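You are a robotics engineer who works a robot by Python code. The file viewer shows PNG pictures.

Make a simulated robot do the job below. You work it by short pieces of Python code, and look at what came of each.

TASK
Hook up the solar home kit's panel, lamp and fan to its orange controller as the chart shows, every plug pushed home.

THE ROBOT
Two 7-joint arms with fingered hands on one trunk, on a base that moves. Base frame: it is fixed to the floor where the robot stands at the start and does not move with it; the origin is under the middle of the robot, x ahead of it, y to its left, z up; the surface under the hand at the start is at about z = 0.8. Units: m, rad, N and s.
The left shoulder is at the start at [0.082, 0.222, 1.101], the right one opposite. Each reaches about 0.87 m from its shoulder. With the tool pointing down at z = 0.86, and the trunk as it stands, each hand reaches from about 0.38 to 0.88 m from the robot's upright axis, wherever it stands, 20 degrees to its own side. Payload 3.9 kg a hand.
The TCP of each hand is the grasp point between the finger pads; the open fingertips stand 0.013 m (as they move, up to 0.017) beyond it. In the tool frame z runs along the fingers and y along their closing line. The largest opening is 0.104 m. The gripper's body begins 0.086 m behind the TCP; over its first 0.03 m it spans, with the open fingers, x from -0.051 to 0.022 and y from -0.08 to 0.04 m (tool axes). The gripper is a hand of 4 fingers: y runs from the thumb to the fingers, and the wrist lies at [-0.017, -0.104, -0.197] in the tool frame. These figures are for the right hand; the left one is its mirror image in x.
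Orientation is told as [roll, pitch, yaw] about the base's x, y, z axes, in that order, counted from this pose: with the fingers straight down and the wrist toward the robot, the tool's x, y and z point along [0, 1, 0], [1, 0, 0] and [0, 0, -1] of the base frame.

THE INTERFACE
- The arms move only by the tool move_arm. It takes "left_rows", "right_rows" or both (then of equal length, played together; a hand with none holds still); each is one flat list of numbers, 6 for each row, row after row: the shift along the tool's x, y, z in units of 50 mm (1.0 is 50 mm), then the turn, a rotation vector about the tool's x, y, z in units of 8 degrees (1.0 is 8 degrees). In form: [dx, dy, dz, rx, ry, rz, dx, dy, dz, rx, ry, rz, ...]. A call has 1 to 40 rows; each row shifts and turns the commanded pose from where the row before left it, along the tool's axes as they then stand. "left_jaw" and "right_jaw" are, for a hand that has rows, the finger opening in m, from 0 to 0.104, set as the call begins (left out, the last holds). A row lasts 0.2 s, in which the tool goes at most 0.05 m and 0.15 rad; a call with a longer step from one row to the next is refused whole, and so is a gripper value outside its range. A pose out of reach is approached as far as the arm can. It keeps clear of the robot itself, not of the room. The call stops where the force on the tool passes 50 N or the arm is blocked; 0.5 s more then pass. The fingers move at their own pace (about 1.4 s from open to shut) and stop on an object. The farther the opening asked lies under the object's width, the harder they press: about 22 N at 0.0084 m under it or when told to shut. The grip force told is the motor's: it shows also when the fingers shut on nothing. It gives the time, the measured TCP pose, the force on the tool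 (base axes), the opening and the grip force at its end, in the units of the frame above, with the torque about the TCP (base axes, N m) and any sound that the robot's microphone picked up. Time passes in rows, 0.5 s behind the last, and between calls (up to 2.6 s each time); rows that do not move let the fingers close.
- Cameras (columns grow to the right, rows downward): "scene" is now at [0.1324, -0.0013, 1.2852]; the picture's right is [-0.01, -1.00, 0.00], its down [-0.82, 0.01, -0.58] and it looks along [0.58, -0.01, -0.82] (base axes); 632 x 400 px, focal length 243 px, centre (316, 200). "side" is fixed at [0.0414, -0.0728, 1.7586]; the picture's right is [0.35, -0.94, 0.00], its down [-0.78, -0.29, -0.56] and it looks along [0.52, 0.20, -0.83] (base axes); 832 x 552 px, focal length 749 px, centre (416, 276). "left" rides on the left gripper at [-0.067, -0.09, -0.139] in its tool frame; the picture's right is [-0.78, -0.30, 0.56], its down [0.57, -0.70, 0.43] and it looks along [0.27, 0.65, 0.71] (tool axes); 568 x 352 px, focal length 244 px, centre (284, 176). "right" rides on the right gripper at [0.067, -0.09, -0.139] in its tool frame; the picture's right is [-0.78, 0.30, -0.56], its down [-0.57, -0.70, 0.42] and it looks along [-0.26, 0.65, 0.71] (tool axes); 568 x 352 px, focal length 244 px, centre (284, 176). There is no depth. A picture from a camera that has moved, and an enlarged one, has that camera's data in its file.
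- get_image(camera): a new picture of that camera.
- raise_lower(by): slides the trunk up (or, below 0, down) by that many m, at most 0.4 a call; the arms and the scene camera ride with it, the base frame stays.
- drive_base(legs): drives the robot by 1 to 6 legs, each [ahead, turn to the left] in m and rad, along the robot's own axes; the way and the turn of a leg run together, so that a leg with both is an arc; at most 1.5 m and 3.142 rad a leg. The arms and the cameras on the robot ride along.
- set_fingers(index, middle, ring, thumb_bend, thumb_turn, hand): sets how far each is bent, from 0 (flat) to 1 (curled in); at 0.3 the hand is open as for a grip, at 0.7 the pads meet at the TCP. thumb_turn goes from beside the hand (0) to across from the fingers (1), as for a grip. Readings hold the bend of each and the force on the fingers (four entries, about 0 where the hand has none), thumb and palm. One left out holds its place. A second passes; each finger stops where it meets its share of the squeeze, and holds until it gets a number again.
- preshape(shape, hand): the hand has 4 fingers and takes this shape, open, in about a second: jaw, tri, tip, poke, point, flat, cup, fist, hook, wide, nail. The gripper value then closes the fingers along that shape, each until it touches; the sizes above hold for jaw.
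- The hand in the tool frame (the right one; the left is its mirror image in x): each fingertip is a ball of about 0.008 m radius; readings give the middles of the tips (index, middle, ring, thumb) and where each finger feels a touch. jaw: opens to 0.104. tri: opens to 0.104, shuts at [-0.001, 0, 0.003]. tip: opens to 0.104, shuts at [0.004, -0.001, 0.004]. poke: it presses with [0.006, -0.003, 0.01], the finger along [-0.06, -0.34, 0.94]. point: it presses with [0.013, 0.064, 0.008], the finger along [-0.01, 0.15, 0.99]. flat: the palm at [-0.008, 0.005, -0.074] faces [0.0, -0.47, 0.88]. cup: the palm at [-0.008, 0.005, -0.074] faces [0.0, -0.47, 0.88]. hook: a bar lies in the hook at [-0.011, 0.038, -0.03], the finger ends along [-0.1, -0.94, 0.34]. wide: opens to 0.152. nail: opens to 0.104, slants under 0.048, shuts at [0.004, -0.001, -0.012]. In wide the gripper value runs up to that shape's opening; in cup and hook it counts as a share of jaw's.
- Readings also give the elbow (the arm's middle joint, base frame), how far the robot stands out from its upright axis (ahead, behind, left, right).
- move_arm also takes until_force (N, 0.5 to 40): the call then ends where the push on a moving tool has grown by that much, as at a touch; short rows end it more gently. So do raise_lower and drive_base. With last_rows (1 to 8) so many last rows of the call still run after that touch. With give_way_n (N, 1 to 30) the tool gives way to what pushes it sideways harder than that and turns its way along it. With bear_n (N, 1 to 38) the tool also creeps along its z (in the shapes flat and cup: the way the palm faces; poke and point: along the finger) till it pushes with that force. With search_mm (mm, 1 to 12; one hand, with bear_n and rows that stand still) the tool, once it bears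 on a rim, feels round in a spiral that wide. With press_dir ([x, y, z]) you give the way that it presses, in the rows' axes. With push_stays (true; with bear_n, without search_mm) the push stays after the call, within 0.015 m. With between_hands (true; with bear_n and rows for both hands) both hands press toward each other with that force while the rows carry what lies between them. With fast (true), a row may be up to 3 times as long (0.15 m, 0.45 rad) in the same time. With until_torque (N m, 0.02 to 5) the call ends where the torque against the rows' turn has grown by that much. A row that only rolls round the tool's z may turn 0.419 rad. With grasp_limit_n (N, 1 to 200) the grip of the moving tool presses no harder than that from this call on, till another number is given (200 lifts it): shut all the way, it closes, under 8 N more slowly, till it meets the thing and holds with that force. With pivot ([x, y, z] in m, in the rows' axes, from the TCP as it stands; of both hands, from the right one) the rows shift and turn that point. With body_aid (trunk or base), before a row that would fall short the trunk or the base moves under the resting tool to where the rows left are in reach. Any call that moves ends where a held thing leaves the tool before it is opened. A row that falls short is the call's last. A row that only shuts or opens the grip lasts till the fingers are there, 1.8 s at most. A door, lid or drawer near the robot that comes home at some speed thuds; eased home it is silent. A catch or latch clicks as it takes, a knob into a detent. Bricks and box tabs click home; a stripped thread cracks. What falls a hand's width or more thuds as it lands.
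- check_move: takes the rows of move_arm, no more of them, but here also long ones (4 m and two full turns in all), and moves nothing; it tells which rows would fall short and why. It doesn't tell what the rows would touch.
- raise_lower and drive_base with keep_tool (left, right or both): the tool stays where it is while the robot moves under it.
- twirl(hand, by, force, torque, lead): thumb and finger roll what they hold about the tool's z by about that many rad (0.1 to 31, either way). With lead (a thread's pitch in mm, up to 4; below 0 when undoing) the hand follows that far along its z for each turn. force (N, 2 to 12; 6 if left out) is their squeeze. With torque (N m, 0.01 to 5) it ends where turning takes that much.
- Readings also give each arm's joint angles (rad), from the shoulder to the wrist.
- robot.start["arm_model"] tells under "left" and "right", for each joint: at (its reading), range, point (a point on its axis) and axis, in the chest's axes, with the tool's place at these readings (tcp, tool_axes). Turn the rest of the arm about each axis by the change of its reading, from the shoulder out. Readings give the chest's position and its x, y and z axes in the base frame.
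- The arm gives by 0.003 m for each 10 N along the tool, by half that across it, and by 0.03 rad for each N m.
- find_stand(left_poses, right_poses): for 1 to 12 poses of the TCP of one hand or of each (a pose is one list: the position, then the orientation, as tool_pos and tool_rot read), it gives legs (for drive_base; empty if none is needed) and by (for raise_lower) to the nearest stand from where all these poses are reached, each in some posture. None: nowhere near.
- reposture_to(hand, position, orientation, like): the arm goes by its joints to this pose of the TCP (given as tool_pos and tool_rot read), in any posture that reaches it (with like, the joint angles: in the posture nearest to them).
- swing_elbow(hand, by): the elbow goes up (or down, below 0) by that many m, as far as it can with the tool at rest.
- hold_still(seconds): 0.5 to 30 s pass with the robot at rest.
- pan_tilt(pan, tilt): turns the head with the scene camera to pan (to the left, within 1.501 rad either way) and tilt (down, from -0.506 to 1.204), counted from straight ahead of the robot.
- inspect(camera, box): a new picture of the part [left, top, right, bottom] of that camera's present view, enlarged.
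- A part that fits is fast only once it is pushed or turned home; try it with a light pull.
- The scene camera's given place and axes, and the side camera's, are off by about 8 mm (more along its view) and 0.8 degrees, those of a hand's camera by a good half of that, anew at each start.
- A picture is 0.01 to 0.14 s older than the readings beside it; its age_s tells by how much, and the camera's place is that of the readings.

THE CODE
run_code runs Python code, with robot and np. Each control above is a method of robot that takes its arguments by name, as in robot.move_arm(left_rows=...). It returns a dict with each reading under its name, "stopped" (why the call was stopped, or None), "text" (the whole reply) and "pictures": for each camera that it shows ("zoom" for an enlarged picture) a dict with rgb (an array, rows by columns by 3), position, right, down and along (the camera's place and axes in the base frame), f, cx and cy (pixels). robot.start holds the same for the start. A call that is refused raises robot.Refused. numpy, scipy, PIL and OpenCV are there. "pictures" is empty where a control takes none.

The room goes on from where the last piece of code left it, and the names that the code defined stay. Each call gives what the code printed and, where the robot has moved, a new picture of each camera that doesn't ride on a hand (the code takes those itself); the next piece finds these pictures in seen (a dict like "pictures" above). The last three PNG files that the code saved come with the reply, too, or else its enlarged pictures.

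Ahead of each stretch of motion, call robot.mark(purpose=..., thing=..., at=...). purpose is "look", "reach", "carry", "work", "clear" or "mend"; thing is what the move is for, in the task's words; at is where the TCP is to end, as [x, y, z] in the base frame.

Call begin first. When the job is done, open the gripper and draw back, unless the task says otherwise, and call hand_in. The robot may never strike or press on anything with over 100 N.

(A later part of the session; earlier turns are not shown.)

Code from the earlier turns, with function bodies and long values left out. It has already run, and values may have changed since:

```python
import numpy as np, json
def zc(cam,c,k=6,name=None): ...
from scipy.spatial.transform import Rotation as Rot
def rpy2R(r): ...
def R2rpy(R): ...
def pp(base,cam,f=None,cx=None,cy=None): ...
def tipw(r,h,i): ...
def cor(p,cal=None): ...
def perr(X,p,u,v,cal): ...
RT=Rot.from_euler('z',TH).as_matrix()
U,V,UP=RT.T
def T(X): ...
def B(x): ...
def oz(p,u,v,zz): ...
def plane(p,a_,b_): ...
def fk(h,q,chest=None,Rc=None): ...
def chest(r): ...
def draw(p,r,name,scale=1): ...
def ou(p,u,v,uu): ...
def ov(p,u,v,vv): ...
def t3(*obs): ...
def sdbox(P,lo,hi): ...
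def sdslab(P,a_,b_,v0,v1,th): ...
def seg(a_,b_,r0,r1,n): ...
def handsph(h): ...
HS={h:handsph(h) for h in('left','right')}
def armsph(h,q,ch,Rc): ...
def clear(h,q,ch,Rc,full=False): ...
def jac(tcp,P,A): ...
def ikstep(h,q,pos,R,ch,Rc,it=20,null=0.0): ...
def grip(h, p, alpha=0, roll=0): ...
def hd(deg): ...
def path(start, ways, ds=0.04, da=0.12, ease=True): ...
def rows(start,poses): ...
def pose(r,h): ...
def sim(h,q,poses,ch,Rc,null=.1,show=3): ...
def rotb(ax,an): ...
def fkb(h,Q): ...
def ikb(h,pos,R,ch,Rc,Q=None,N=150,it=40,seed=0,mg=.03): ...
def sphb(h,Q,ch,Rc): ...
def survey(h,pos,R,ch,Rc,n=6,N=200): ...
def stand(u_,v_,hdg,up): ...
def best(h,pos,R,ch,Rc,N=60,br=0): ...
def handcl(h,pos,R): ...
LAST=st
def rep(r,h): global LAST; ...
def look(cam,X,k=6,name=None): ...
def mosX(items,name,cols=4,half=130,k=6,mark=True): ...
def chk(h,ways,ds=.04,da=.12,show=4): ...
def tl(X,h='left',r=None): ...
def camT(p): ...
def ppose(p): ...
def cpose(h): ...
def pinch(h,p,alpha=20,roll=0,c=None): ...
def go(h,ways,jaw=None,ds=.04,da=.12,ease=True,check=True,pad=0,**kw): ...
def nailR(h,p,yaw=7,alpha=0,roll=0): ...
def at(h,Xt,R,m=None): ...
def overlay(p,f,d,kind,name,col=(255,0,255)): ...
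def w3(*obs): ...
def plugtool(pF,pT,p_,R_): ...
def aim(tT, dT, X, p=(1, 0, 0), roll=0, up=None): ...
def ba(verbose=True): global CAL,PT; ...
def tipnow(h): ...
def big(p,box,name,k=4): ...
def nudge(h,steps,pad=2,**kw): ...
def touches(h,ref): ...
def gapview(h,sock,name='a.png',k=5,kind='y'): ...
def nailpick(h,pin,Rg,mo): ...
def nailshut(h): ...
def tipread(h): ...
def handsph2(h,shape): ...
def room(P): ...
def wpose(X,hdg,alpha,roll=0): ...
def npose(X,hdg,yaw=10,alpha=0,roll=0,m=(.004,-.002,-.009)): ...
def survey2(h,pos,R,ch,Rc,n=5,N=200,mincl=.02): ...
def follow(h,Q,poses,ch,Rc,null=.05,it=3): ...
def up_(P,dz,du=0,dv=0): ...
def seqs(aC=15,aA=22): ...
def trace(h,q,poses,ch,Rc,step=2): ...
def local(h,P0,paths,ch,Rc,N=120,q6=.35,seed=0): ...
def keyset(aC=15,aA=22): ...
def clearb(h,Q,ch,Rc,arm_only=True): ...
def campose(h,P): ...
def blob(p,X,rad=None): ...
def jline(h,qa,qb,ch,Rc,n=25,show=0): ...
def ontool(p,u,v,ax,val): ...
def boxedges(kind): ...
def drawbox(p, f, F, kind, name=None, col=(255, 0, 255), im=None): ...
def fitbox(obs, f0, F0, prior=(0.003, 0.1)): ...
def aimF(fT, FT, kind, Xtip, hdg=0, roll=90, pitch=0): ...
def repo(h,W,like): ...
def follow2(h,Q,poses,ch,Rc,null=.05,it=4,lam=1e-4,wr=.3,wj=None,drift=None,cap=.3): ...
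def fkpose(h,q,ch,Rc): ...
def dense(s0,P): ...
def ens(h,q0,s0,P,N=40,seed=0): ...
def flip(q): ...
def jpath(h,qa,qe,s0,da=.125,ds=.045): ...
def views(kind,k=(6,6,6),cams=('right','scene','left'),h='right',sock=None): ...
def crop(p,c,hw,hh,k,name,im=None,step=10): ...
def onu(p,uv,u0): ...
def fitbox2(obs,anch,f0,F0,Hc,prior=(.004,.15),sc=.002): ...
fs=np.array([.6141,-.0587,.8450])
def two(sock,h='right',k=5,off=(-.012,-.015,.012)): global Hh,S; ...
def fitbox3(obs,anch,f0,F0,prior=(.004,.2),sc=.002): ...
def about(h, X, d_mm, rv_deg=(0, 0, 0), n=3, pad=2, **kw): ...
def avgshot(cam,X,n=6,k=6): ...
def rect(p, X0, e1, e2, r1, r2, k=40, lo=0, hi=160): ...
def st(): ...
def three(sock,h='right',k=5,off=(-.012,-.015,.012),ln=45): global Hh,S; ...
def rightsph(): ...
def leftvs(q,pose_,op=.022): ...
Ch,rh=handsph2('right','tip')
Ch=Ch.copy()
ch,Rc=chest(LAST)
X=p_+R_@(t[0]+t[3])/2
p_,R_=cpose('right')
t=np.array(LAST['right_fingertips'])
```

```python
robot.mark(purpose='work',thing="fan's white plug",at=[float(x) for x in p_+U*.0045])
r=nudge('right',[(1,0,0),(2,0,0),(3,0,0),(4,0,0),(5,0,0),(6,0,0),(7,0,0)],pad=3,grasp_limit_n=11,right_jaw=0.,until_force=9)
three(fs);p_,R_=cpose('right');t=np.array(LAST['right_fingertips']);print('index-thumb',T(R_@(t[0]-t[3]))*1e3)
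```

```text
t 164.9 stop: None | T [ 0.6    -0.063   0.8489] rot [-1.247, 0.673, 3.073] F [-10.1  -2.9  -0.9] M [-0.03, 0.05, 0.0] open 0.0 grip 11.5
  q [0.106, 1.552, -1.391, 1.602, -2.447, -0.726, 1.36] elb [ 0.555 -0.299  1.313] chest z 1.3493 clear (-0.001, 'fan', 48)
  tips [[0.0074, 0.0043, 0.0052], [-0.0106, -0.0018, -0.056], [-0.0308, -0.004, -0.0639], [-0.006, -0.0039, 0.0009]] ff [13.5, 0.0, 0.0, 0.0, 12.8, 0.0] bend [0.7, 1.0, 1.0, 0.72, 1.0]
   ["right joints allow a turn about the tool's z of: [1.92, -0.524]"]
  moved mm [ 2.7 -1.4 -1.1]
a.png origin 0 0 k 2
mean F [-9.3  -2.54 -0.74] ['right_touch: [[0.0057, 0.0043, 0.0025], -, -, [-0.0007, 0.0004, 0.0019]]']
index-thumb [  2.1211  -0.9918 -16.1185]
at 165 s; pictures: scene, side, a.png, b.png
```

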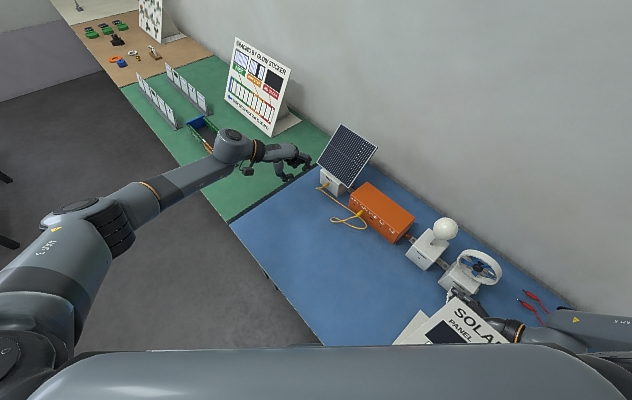

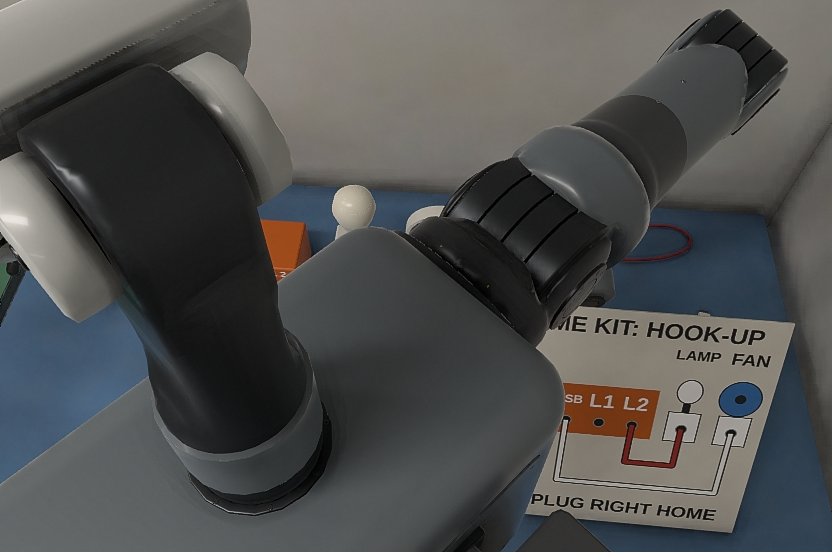

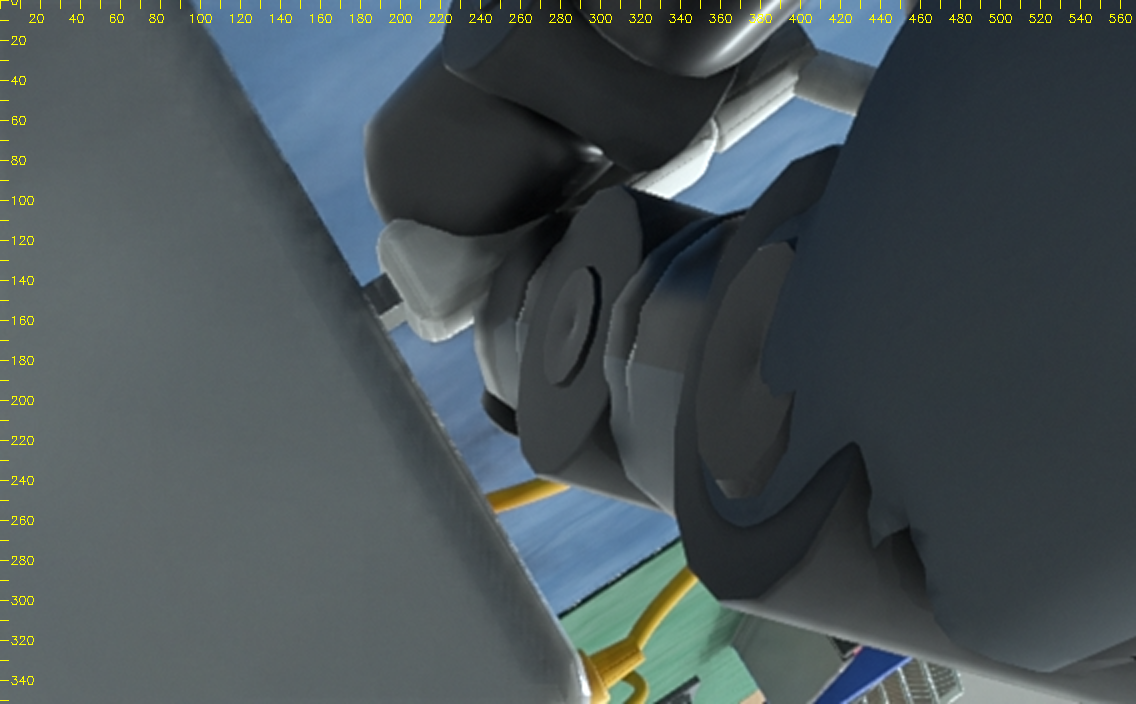

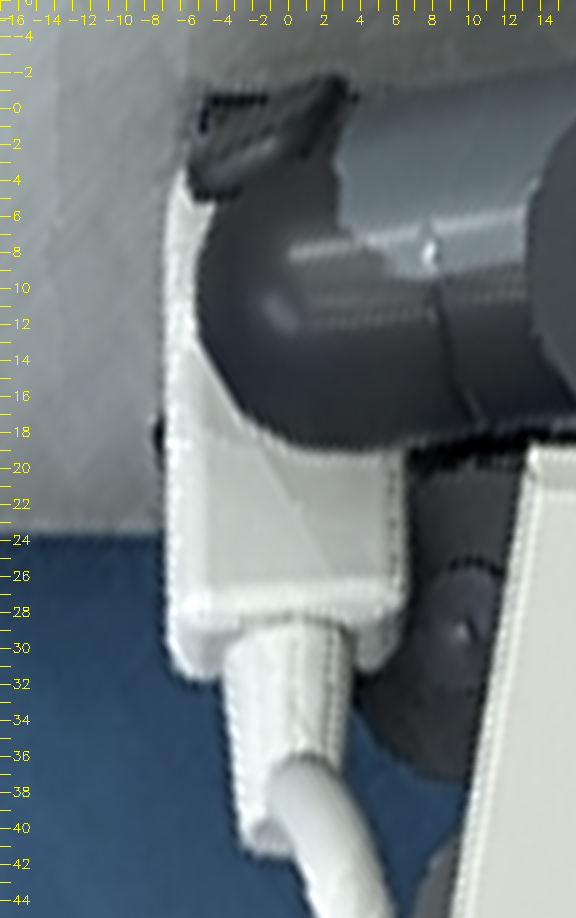

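```python
r=robot.set_fingers(thumb_turn=.96,hand='right');rep(r,'right')
three(fs);p_,R_=cpose('right');t=np.array(LAST['right_fingertips']);print('index-thumb',T(R_@(t[0]-t[3]))*1e3)
```

```text
t 165.8 stop: None | T [ 0.6002 -0.0631  0.8491] rot [-1.247, 0.673, 3.073] F [-10.2  -2.9  -0.1] M [0.0, 0.01, 0.01] open 0.0008 grip 11.6
  q [0.106, 1.553, -1.389, 1.602, -2.447, -0.726, 1.36] elb [ 0.555 -0.299  1.313] chest z 1.3493 clear (-0.002, 'fan', 48)
  tips [[0.0071, 0.0047, 0.0058], [-0.0106, -0.0018, -0.056], [-0.0308, -0.004, -0.0639], [-0.0047, -0.0031, 0.0007]] ff [11.9, 0.0, 0.0, 0.0, 11.8, 0.0] bend [0.68, 1.0, 1.0, 0.72, 1.0]
a.png origin 0 0 k 2
mean F [-9.34 -2.96 -0.29] ['right_touch: [[0.0056, 0.0058, 0.0026], -, -, [-0.001, 0.0, 0.0017]]']
index-thumb [  2.1223   0.3621 -14.8814]
at 166 s; pictures: scene, side, a.png, b.png
```

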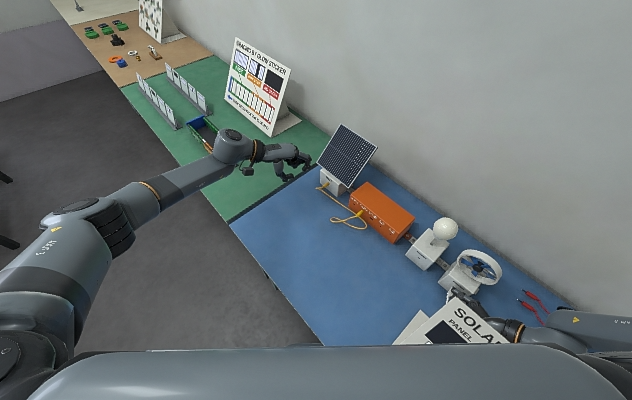

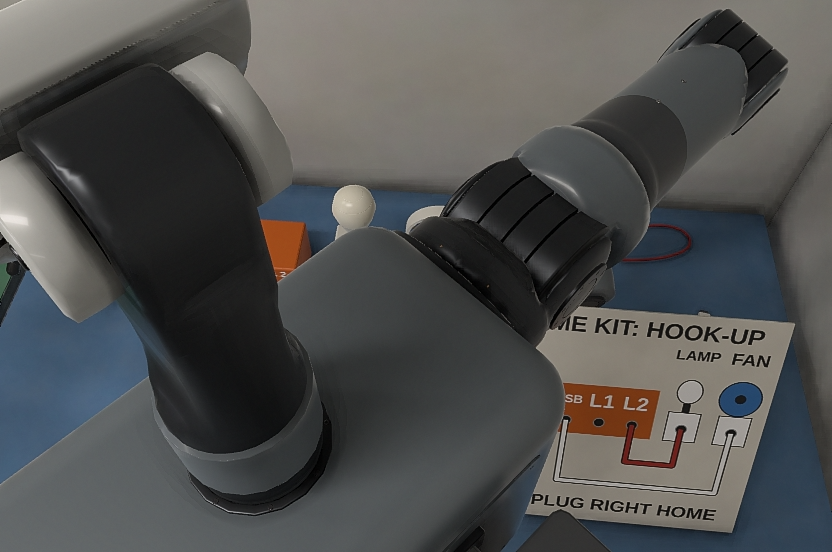

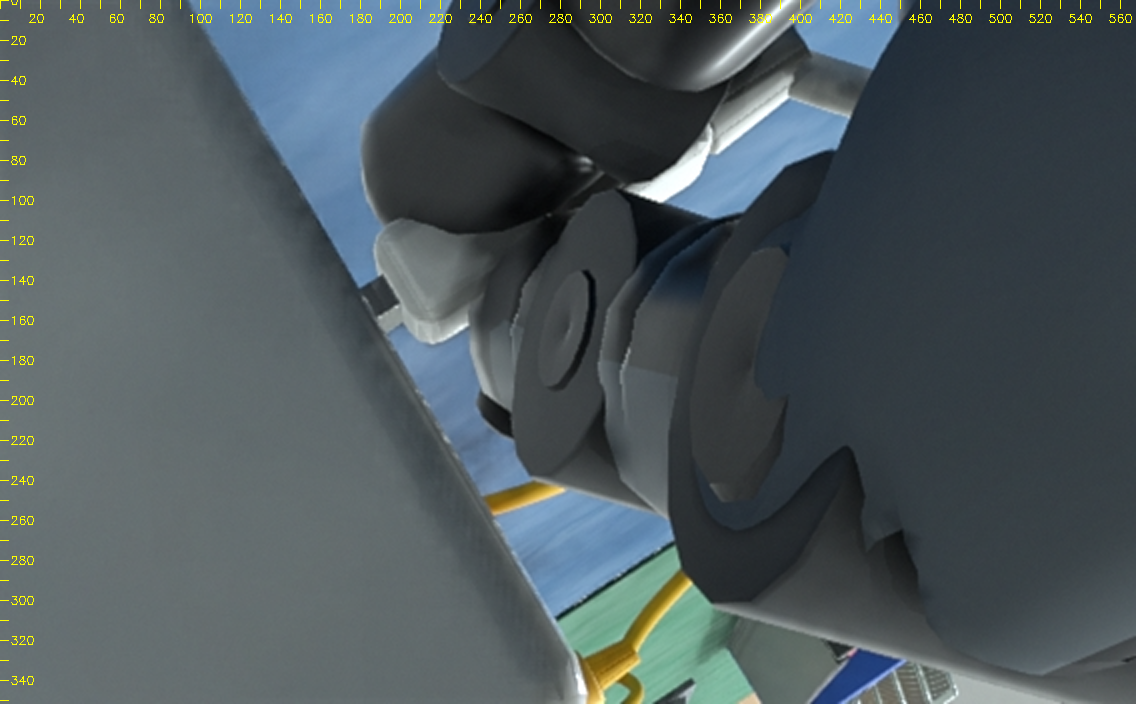

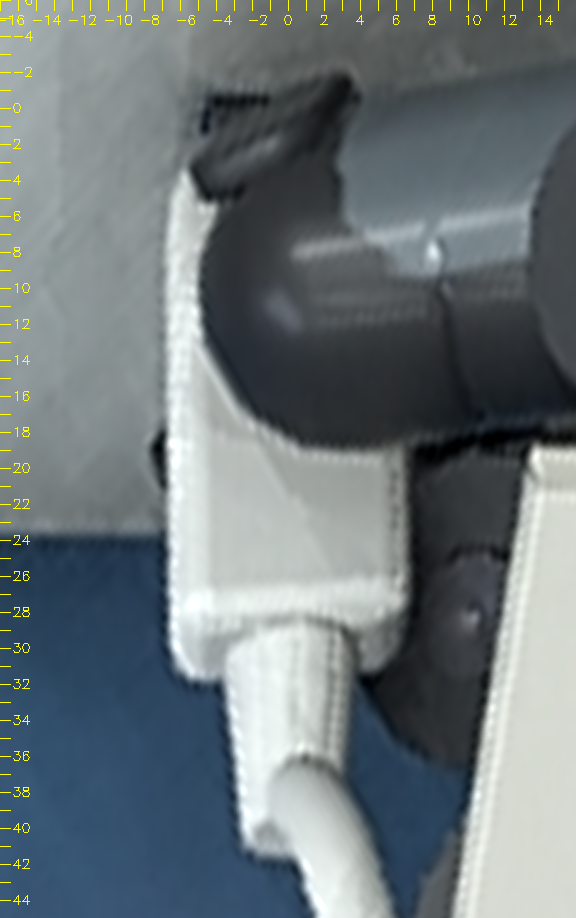

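```python
X=p_+R_@(t[0]+t[3])/2;P=[]
for s,d in[(.25,0),(.5,.5),(.75,1.5),(1,2.5),(1,3.5),(1,4.5),(1,5.5)]:
    Q=Rot.from_rotvec(B(np.radians([0,3,-6]))*s).as_matrix();P.append((X+B([d*1e-3,0,.0003*s])+Q@(p_-X),Q@R_))
r=robot.move_arm(right_rows=rows((p_,R_),P)+[0.]*18,right_jaw=0.,grasp_limit_n=17,until_force=8);rep(r,'right')
three(fs);p_,R_=cpose('right');t=np.array(LAST['right_fingertips']);print('index-thumb',T(R_@(t[0]-t[3]))*1e3)
```

```text
t 168.0 stop: None | T [ 0.6018 -0.0633  0.8465] rot [-1.217, 0.621, 2.985] F [-10.9  -2.3  -2.7] M [0.07, 0.05, 0.03] open 0.0001 grip 17.1
  q [0.086, 1.553, -1.381, 1.613, -2.361, -0.714, 1.388] elb [ 0.555 -0.301  1.314] chest z 1.3493 clear (-0.005, 'fan', 48)
  tips [[0.007, 0.0047, 0.0038], [-0.0106, -0.0018, -0.056], [-0.0308, -0.004, -0.0639], [-0.0075, 0.0001, -0.0013]] ff [22.5, 0.0, 0.0, 0.0, 19.4, 0.0] bend [0.7, 1.0, 1.0, 0.72, 1.0]
   ["right joints allow a turn about the tool's z of: [1.92, -0.524]"]
a.png origin 0 0 k 2
mean F [-11.04  -2.27  -2.4 ] ['right_touch: [[0.0058, 0.0052, 0.0027], -, -, [-0.0028, 0.0024, -0.0008]]']
index-thumb [  4.6247  -2.4108 -15.173 ]
at 168 s; pictures: scene, side, a.png, b.png
```

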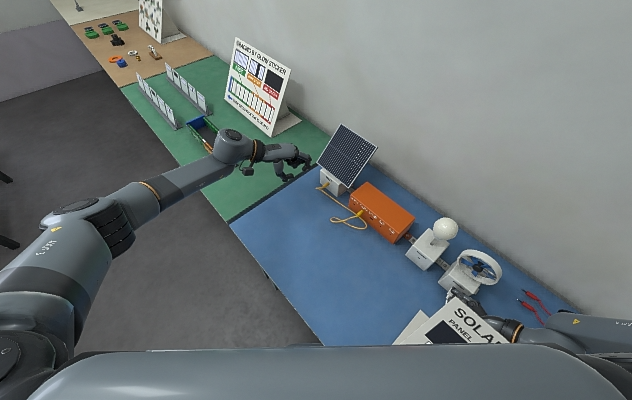

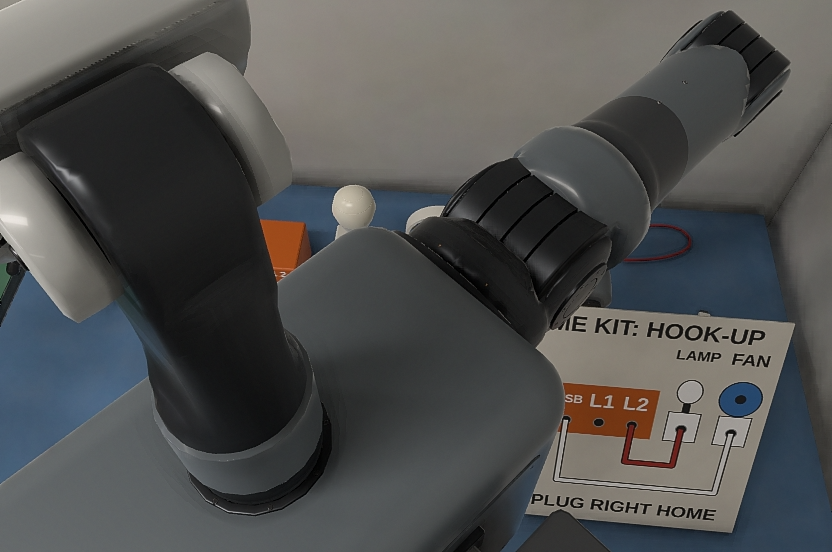

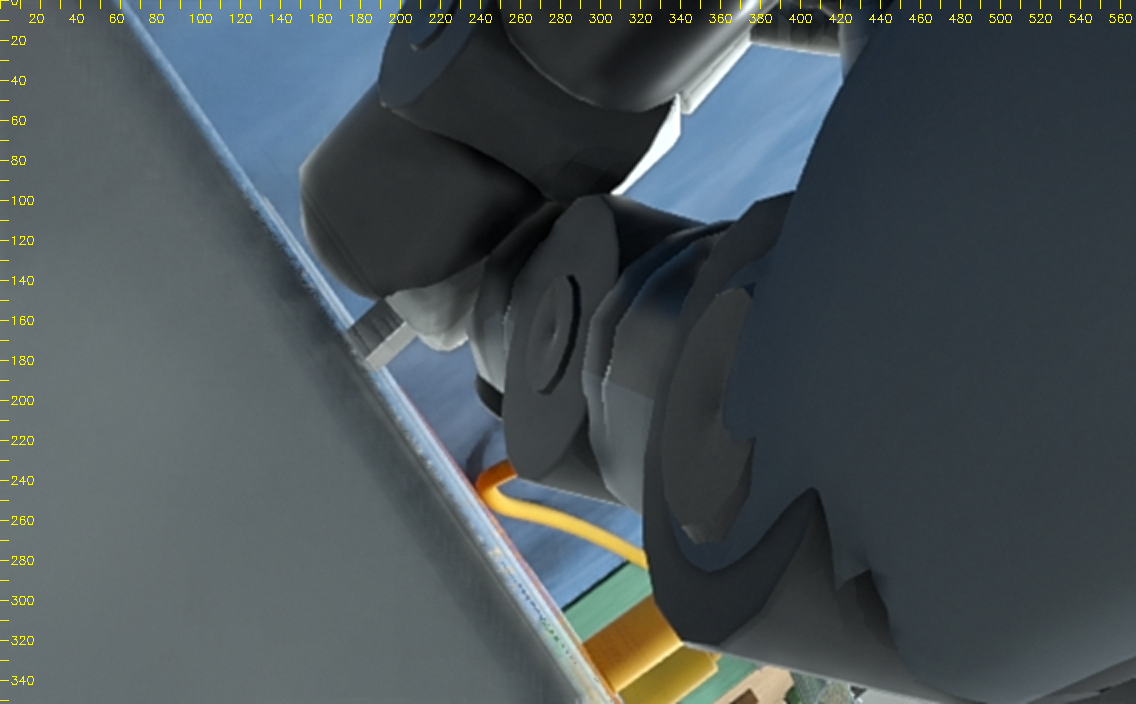

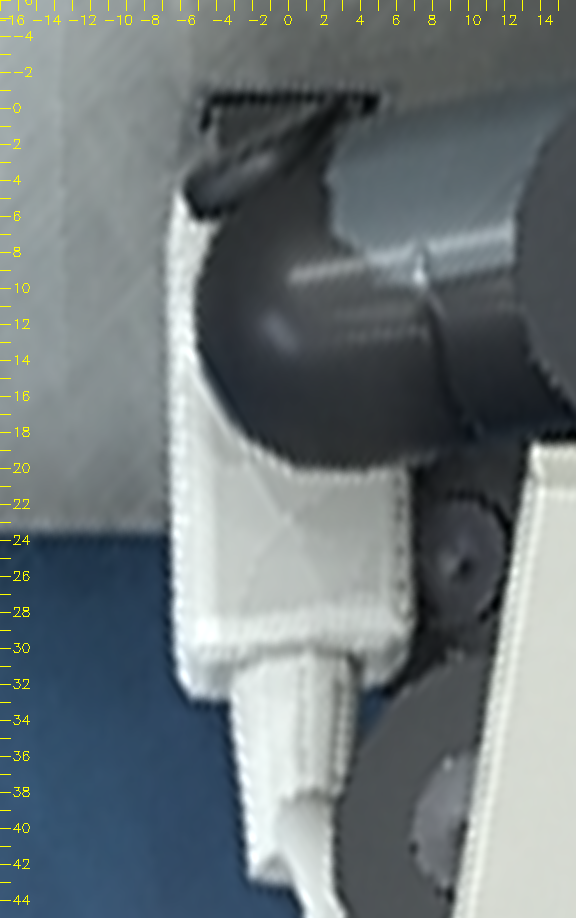

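```python
robot.mark(purpose='mend',thing="fan's white plug",at=[float(x) for x in p_-U*.003])
r=nudge('right',[(-2,0,0),(-4,0,0),(-6,0,0),(-7.5,0,0)],pad=4,grasp_limit_n=5,right_jaw=0.)
three(fs);p_,R_=cpose('right');t=np.array(LAST['right_fingertips']);print('index-thumb',T(R_@(t[0]-t[3]))*1e3)
```

```text
t 169.7 stop: None | T [ 0.5994 -0.062   0.8471] rot [-1.224, 0.627, 2.978] F [-5.  -2.3 -0.6] M [0.04, 0.05, 0.01] open 0.0001 grip 4.7
  q [0.075, 1.552, -1.375, 1.625, -2.34, -0.71, 1.358] elb [ 0.552 -0.299  1.315] chest z 1.3479 clear (0.0, 'fan', 48)
  tips [[0.007, 0.0031, 0.0045], [-0.0108, -0.0018, -0.0564], [-0.0308, -0.004, -0.0639], [-0.0063, -0.0045, 0.0009]] ff [11.5, 0.0, 0.0, 0.1, 11.1, 0.0] bend [0.7, 1.0, 1.0, 0.7, 1.0]
   ["right joints allow a turn about the tool's z of: [1.92, -0.524]"]
  moved mm [-4.2  1.3  0.3]
a.png origin 0 0 k 2
mean F [-4.38 -1.64  0.01] ['right_touch: [[0.0045, 0.0018, 0.0015], -, -, [-0.0022, -0.0011, 0.003]]']
index-thumb [  1.2247  -1.8503 -15.5784]
at 170 s; pictures: scene, side, a.png, b.png
```

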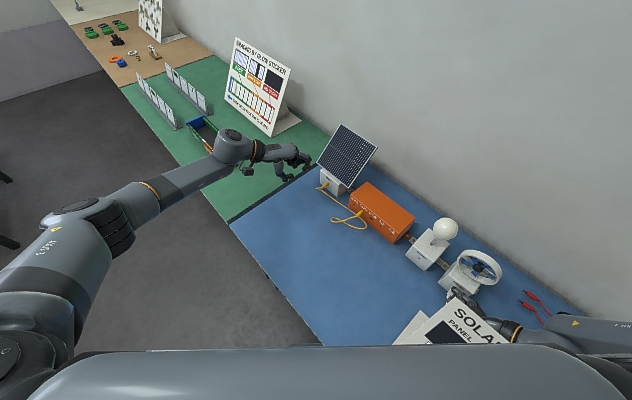

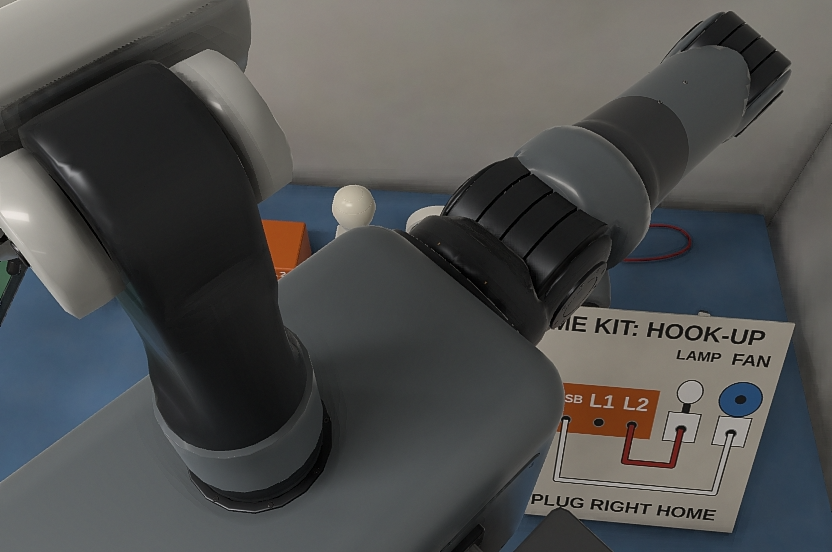

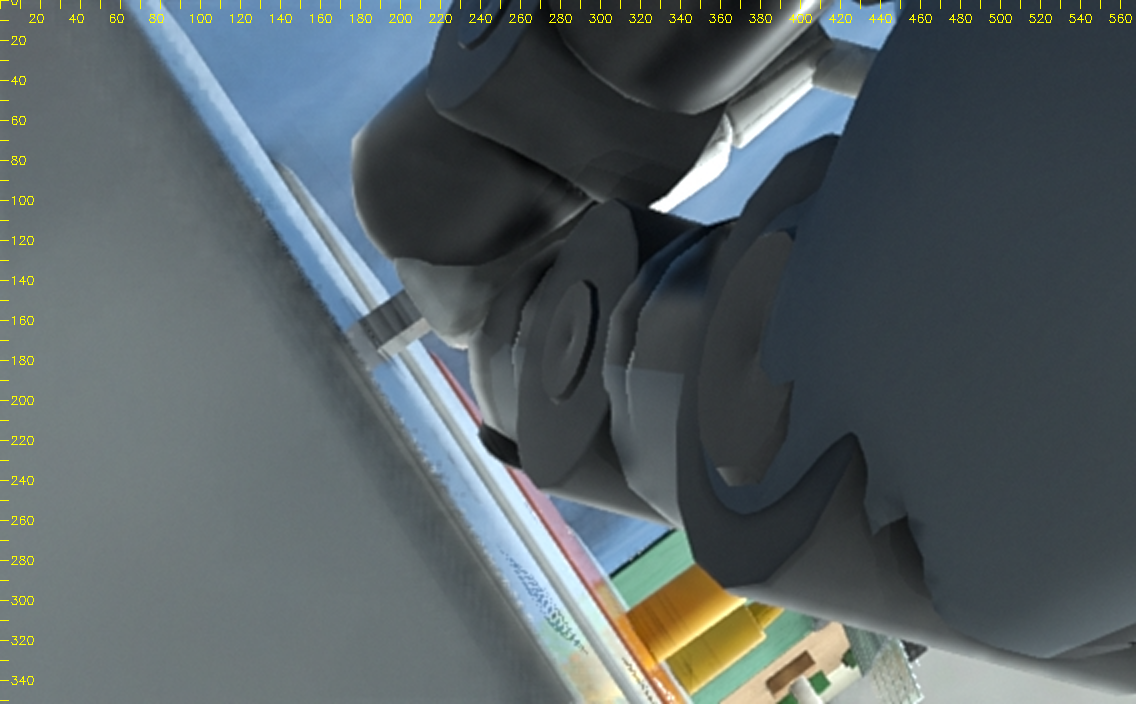

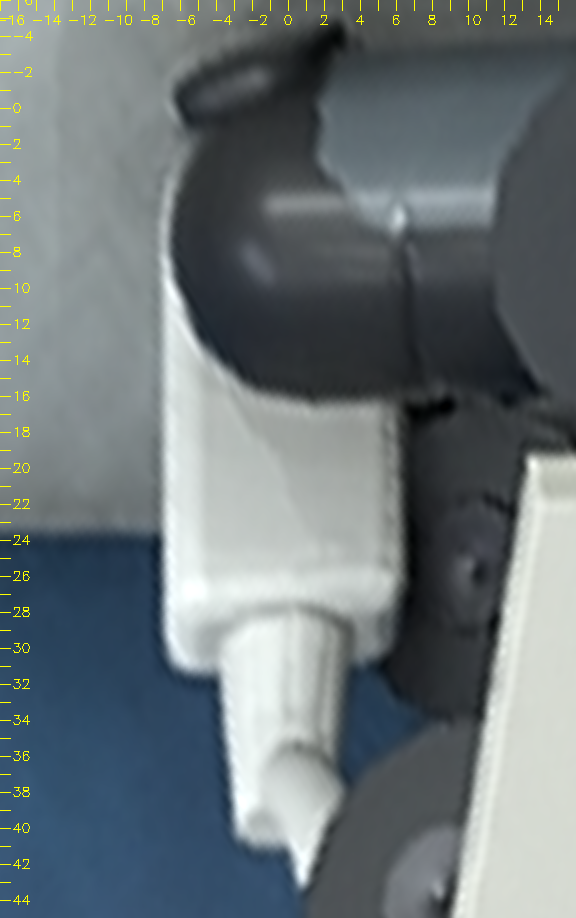

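```python
r=nudge('right',[(-2,0,0),(-4,0,0),(-6,0,0),(-7,0,0)],pad=4)
three(fs,k=6);p_,R_=cpose('right');t=np.array(LAST['right_fingertips']);print('index-thumb',T(R_@(t[0]-t[3]))*1e3)
```

```text
t 171.8 stop: None | T [ 0.5958 -0.0615  0.8467] rot [-1.224, 0.631, 2.98] F [2.1 0.8 0.8] M [0.01, -0.05, 0.05] open 0.0001 grip 4.3
  q [0.065, 1.552, -1.372, 1.635, -2.328, -0.707, 1.335] elb [ 0.556 -0.301  1.314] chest z 1.347 clear (0.004, 'fan', 48)
  tips [[0.0078, 0.001, 0.0041], [-0.0115, -0.0029, -0.0531], [-0.0304, -0.0057, -0.062], [-0.0063, -0.0082, 0.0024]] ff [9.8, 0.0, 0.0, 0.0, 10.9, 0.1] bend [0.71, 0.98, 1.0, 0.7, 1.0]
   ["right joints allow a turn about the tool's z of: [1.92, -0.349]"]
  moved mm [-3.1 -0.3 -0.9]
a.png origin 0 0 k 2
mean F [ 1.8  -0.08  0.75] ['right_touch: [[0.0052, -0.0003, 0.0032], -, -, [-0.001, -0.0052, 0.0037]]']
index-thumb [ -0.7648  -3.1999 -16.5987]
at 172 s; pictures: scene, side, a.png, b.png
```

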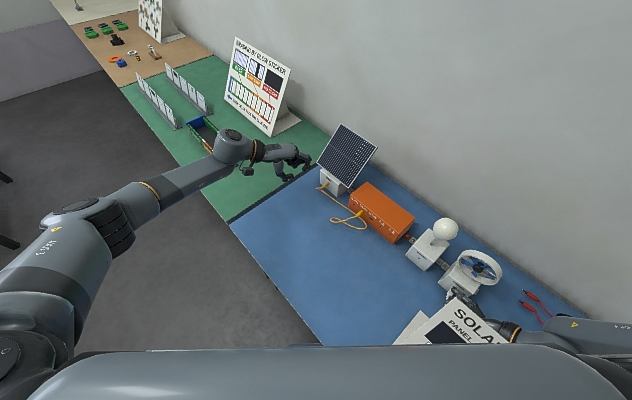

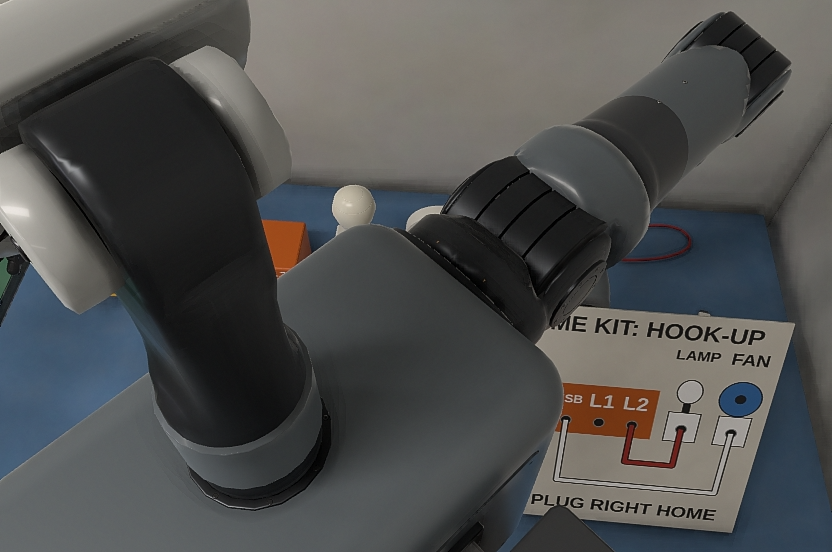

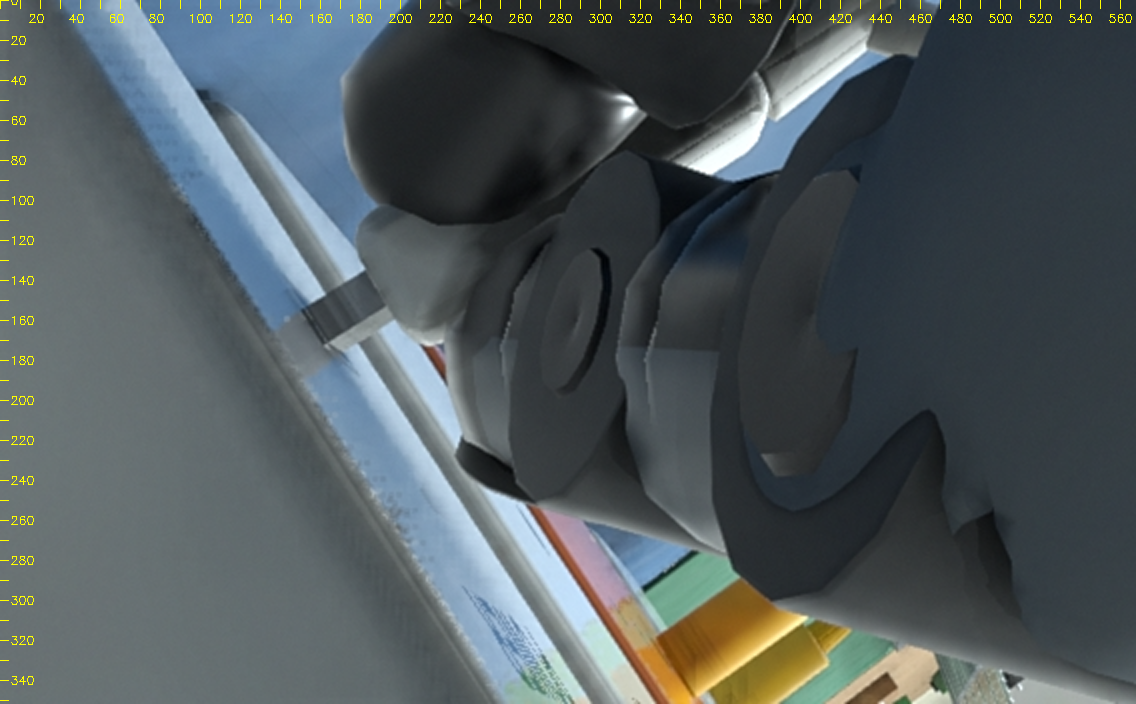

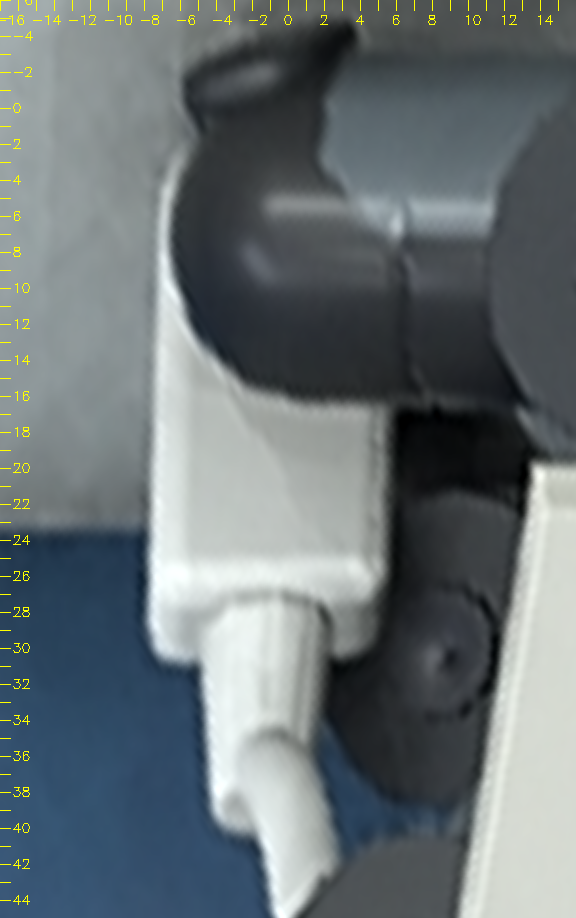

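```python
mid=(t[0]+t[3])/2;X=p_+R_@mid;n_=R_.T@(-UP);print('plug normal in tool',n_.round(2),'axis',(R_.T@U).round(2),'pinch',(T(X)-fs)*1e3)
Q=Rot.from_rotvec(B(np.radians([0,-32,0]))).as_matrix();Q=Rot.from_rotvec(UP*np.radians(8)).as_matrix()@Q;R2=Q@R_
print('after',(R2.T@(-UP)).round(2),(R2.T@U).round(2),handcl('right',X-R2@mid,R2))
mid2=np.array([.003,-.003,.0035]);P=[]
for s in np.linspace(0,1,9)[1:]:
    Rs=Rot.from_rotvec(Rot.from_matrix(Q).as_rotvec()*s).as_matrix()@R_;P.append((X+B([.0008,0,0])*min(1,3*s)-Rs@(mid+(mid2-mid)*s),Rs))
trace('right',LAST['right_joint angles'],P,*chest(LAST),4)
```

```text
plug normal in tool [0.76 0.59 0.28] axis [ 0.35 -0.73  0.58] pinch [-13.7259  -2.7207   2.9508]
after [ 0.46  0.89 -0.07] [ 0.77 -0.35  0.53] [('table', -0.005), ('fan', 0.003), ('foot', 0.01)]
0 [ 0.6  -0.06  0.85] [ 0.04  1.54 -1.36  1.63 -2.29 -0.72  1.23] 0.056 chart elb [ 0.55 -0.3   1.31] off [1.  0.  0.1]
4 [ 0.6  -0.06  0.85] [-0.04  1.47 -1.33  1.56 -2.16 -0.8   0.82] 0.049 chart elb [ 0.54 -0.31  1.29] off [ 1.  -0.2  0. ]
7 [ 0.6  -0.06  0.85] [-0.08  1.4  -1.31  1.49 -2.12 -0.87  0.56] 0.050 chart elb [ 0.53 -0.31  1.27] off [ 1.  -0.2  0. ]
err 0.0000 cl 0.049 chart@5 margin 0.57 step 0.11
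at 172 s; pictures: none, as the robot has not moved
```

```python
R2=rpy2R([-1.392,1.02,3.15]);Q=R2@R_.T;P=[]
print((R2.T@(-UP)).round(2),(R2.T@U).round(2),handcl('right',X-R2@mid2,R2),np.degrees(T(Rot.from_matrix(Q).as_rotvec())))
for s in np.linspace(0,1,9)[1:]:
    Rs=Rot.from_rotvec(Rot.from_matrix(Q).as_rotvec()*s).as_matrix()@R_;P.append((X+B([.0008,0,0])*min(1,3*s)-Rs@(mid+(mid2-mid)*s),Rs))
robot.mark(purpose='mend',thing="fan's white plug",at=[float(x) for x in P[-1][0]])
r=robot.move_arm(right_rows=rows((p_,R_),P)+[0.]*18,right_jaw=0.,grasp_limit_n=2);rep(r,'right')
three(fs,k=6);p_,R_=cpose('right');t=np.array(LAST['right_fingertips']);print('index-thumb',T(R_@(t[0]-t[3]))*1e3,'pinch',(T(p_+R_@(t[0]+t[3])/2)-fs)*1e3)
```

```text
[0.52 0.85 0.09] [ 0.76 -0.5   0.41] [('fan', 0.006), ('table', 0.01), ('strut2', 0.025)] [ -1.5929 -23.4037  16.8644]
t 174.2 stop: None | T [ 0.5943 -0.0611  0.8476] rot [-1.382, 1.016, -3.124] F [-0.2 -2.6 -1.2] M [0.01, 0.03, 0.03] open 0.0001 grip 1.9
  q [0.012, 1.518, -1.316, 1.583, -2.389, -0.698, 0.878] elb [ 0.549 -0.305  1.306] chest z 1.347 clear (0.007, 'fan', 47)
  tips [[0.0068, 0.0035, 0.0043], [-0.0114, -0.0032, -0.0499], [-0.0298, -0.0061, -0.0578], [-0.0029, -0.01, 0.0036]] ff [6.4, 0.1, 0.0, 0.0, 4.9, 0.0] bend [0.69, 0.96, 0.98, 0.7, 1.0]
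   ["right joints allow a turn about the tool's z of: [1.745, -3.491]"]
a.png origin 0 0 k 2
mean F [-0.89 -1.94 -1.07] ['right_touch: [[0.0058, 0.0021, 0.0037], -, -, [0.0002, -0.0042, 0.0036]]']
index-thumb [  0.7758  -1.4017 -16.5609] pinch [-14.437   -1.2004   3.2797]
at 174 s; pictures: scene, side, a.png, b.png
```

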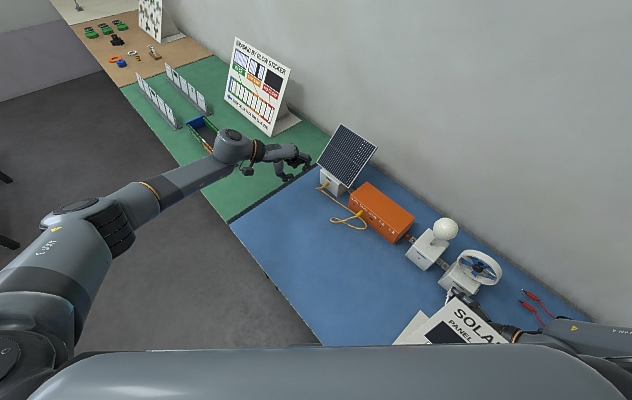

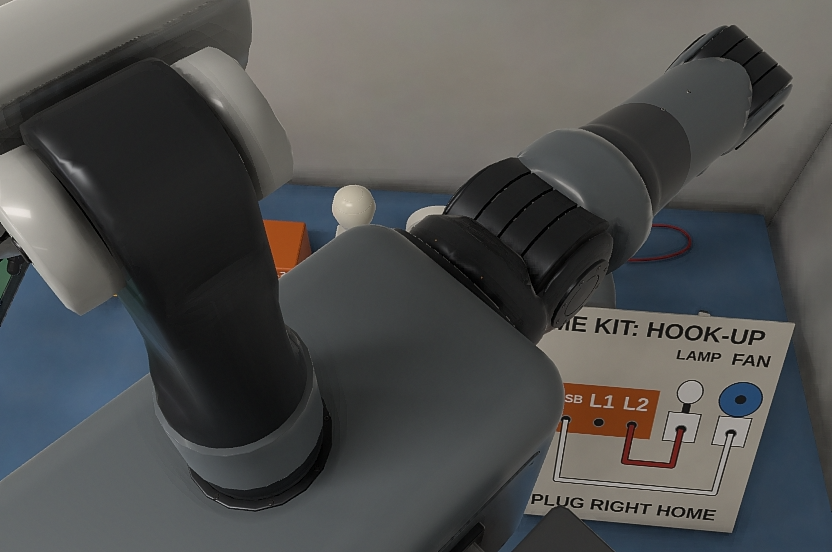

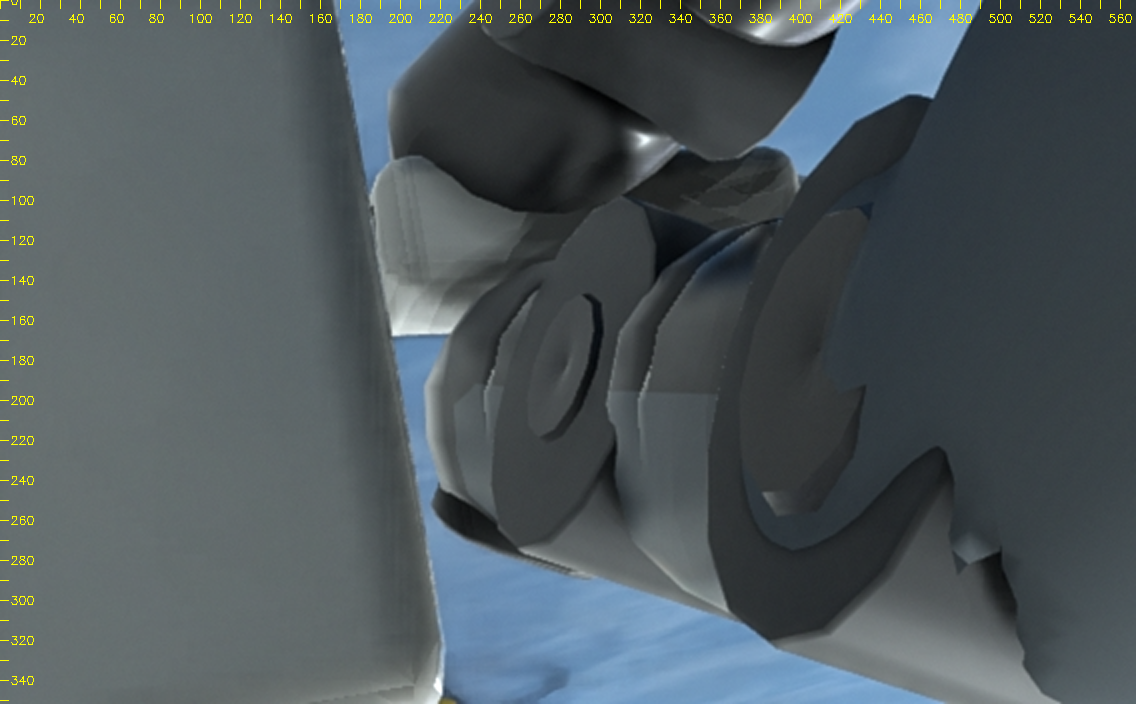

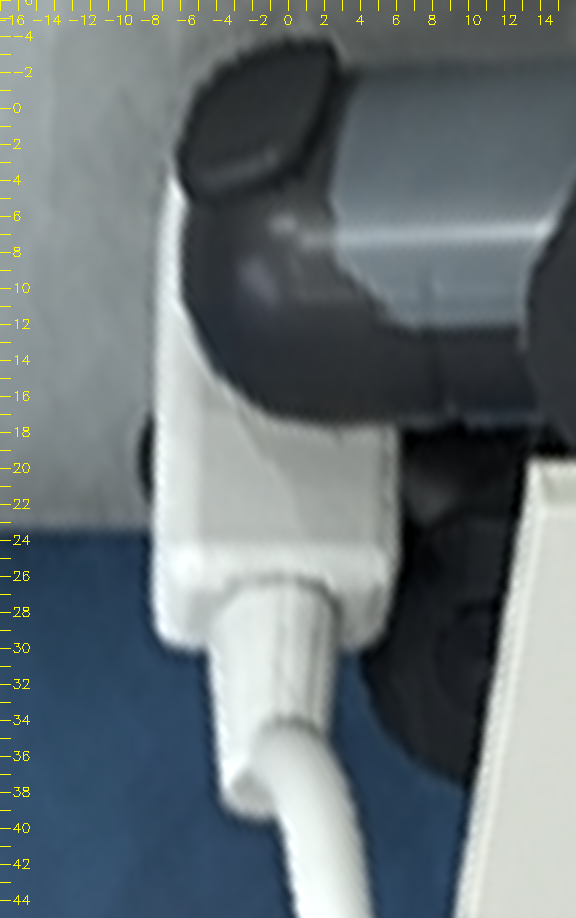

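```python
r=nudge('right',[(-1,-1,-.8),(-2,-1.5,-1.2),(-3,-1.5,-1.2)],pad=3,right_jaw=0.012)
three(fs,k=5);p_,R_=cpose('right');t=np.array(LAST['right_fingertips']);print('index',(T(p_+R_@t[0])-fs)*1e3,'thumb',(T(p_+R_@t[3])-fs)*1e3)
```

```text
t 175.5 stop: None | T [ 0.5922 -0.0636  0.8465] rot [-1.383, 1.02, -3.125] F [-0.6  0.8  0.3] M [0.01, 0.0, 0.01] open 0.0109 grip 0.0
  q [0.007, 1.513, -1.316, 1.58, -2.388, -0.703, 0.871] elb [ 0.55  -0.308  1.302] chest z 1.347 clear (0.009, 'table', 39)
  tips [[0.0081, 0.0123, 0.0043], [-0.0112, -0.004, -0.0459], [-0.0302, -0.008, -0.0541], [-0.0003, -0.0148, 0.0031]] ff [0.0, 0.0, 0.1, 0.0, 0.0, 0.0] bend [0.65, 0.93, 0.95, 0.66, 1.0]
   ["right joints allow a turn about the tool's z of: [1.745, -3.491]"]
  moved mm [-3.5 -1.4 -0.8]
a.png origin 0 0 k 2
mean F [-0.02 -0.3   0.07] []
index [-21.0091  -2.6486 -13.9498] thumb [-14.1542  -4.0654  13.5713]
at 176 s; pictures: scene, side, a.png, b.png
```

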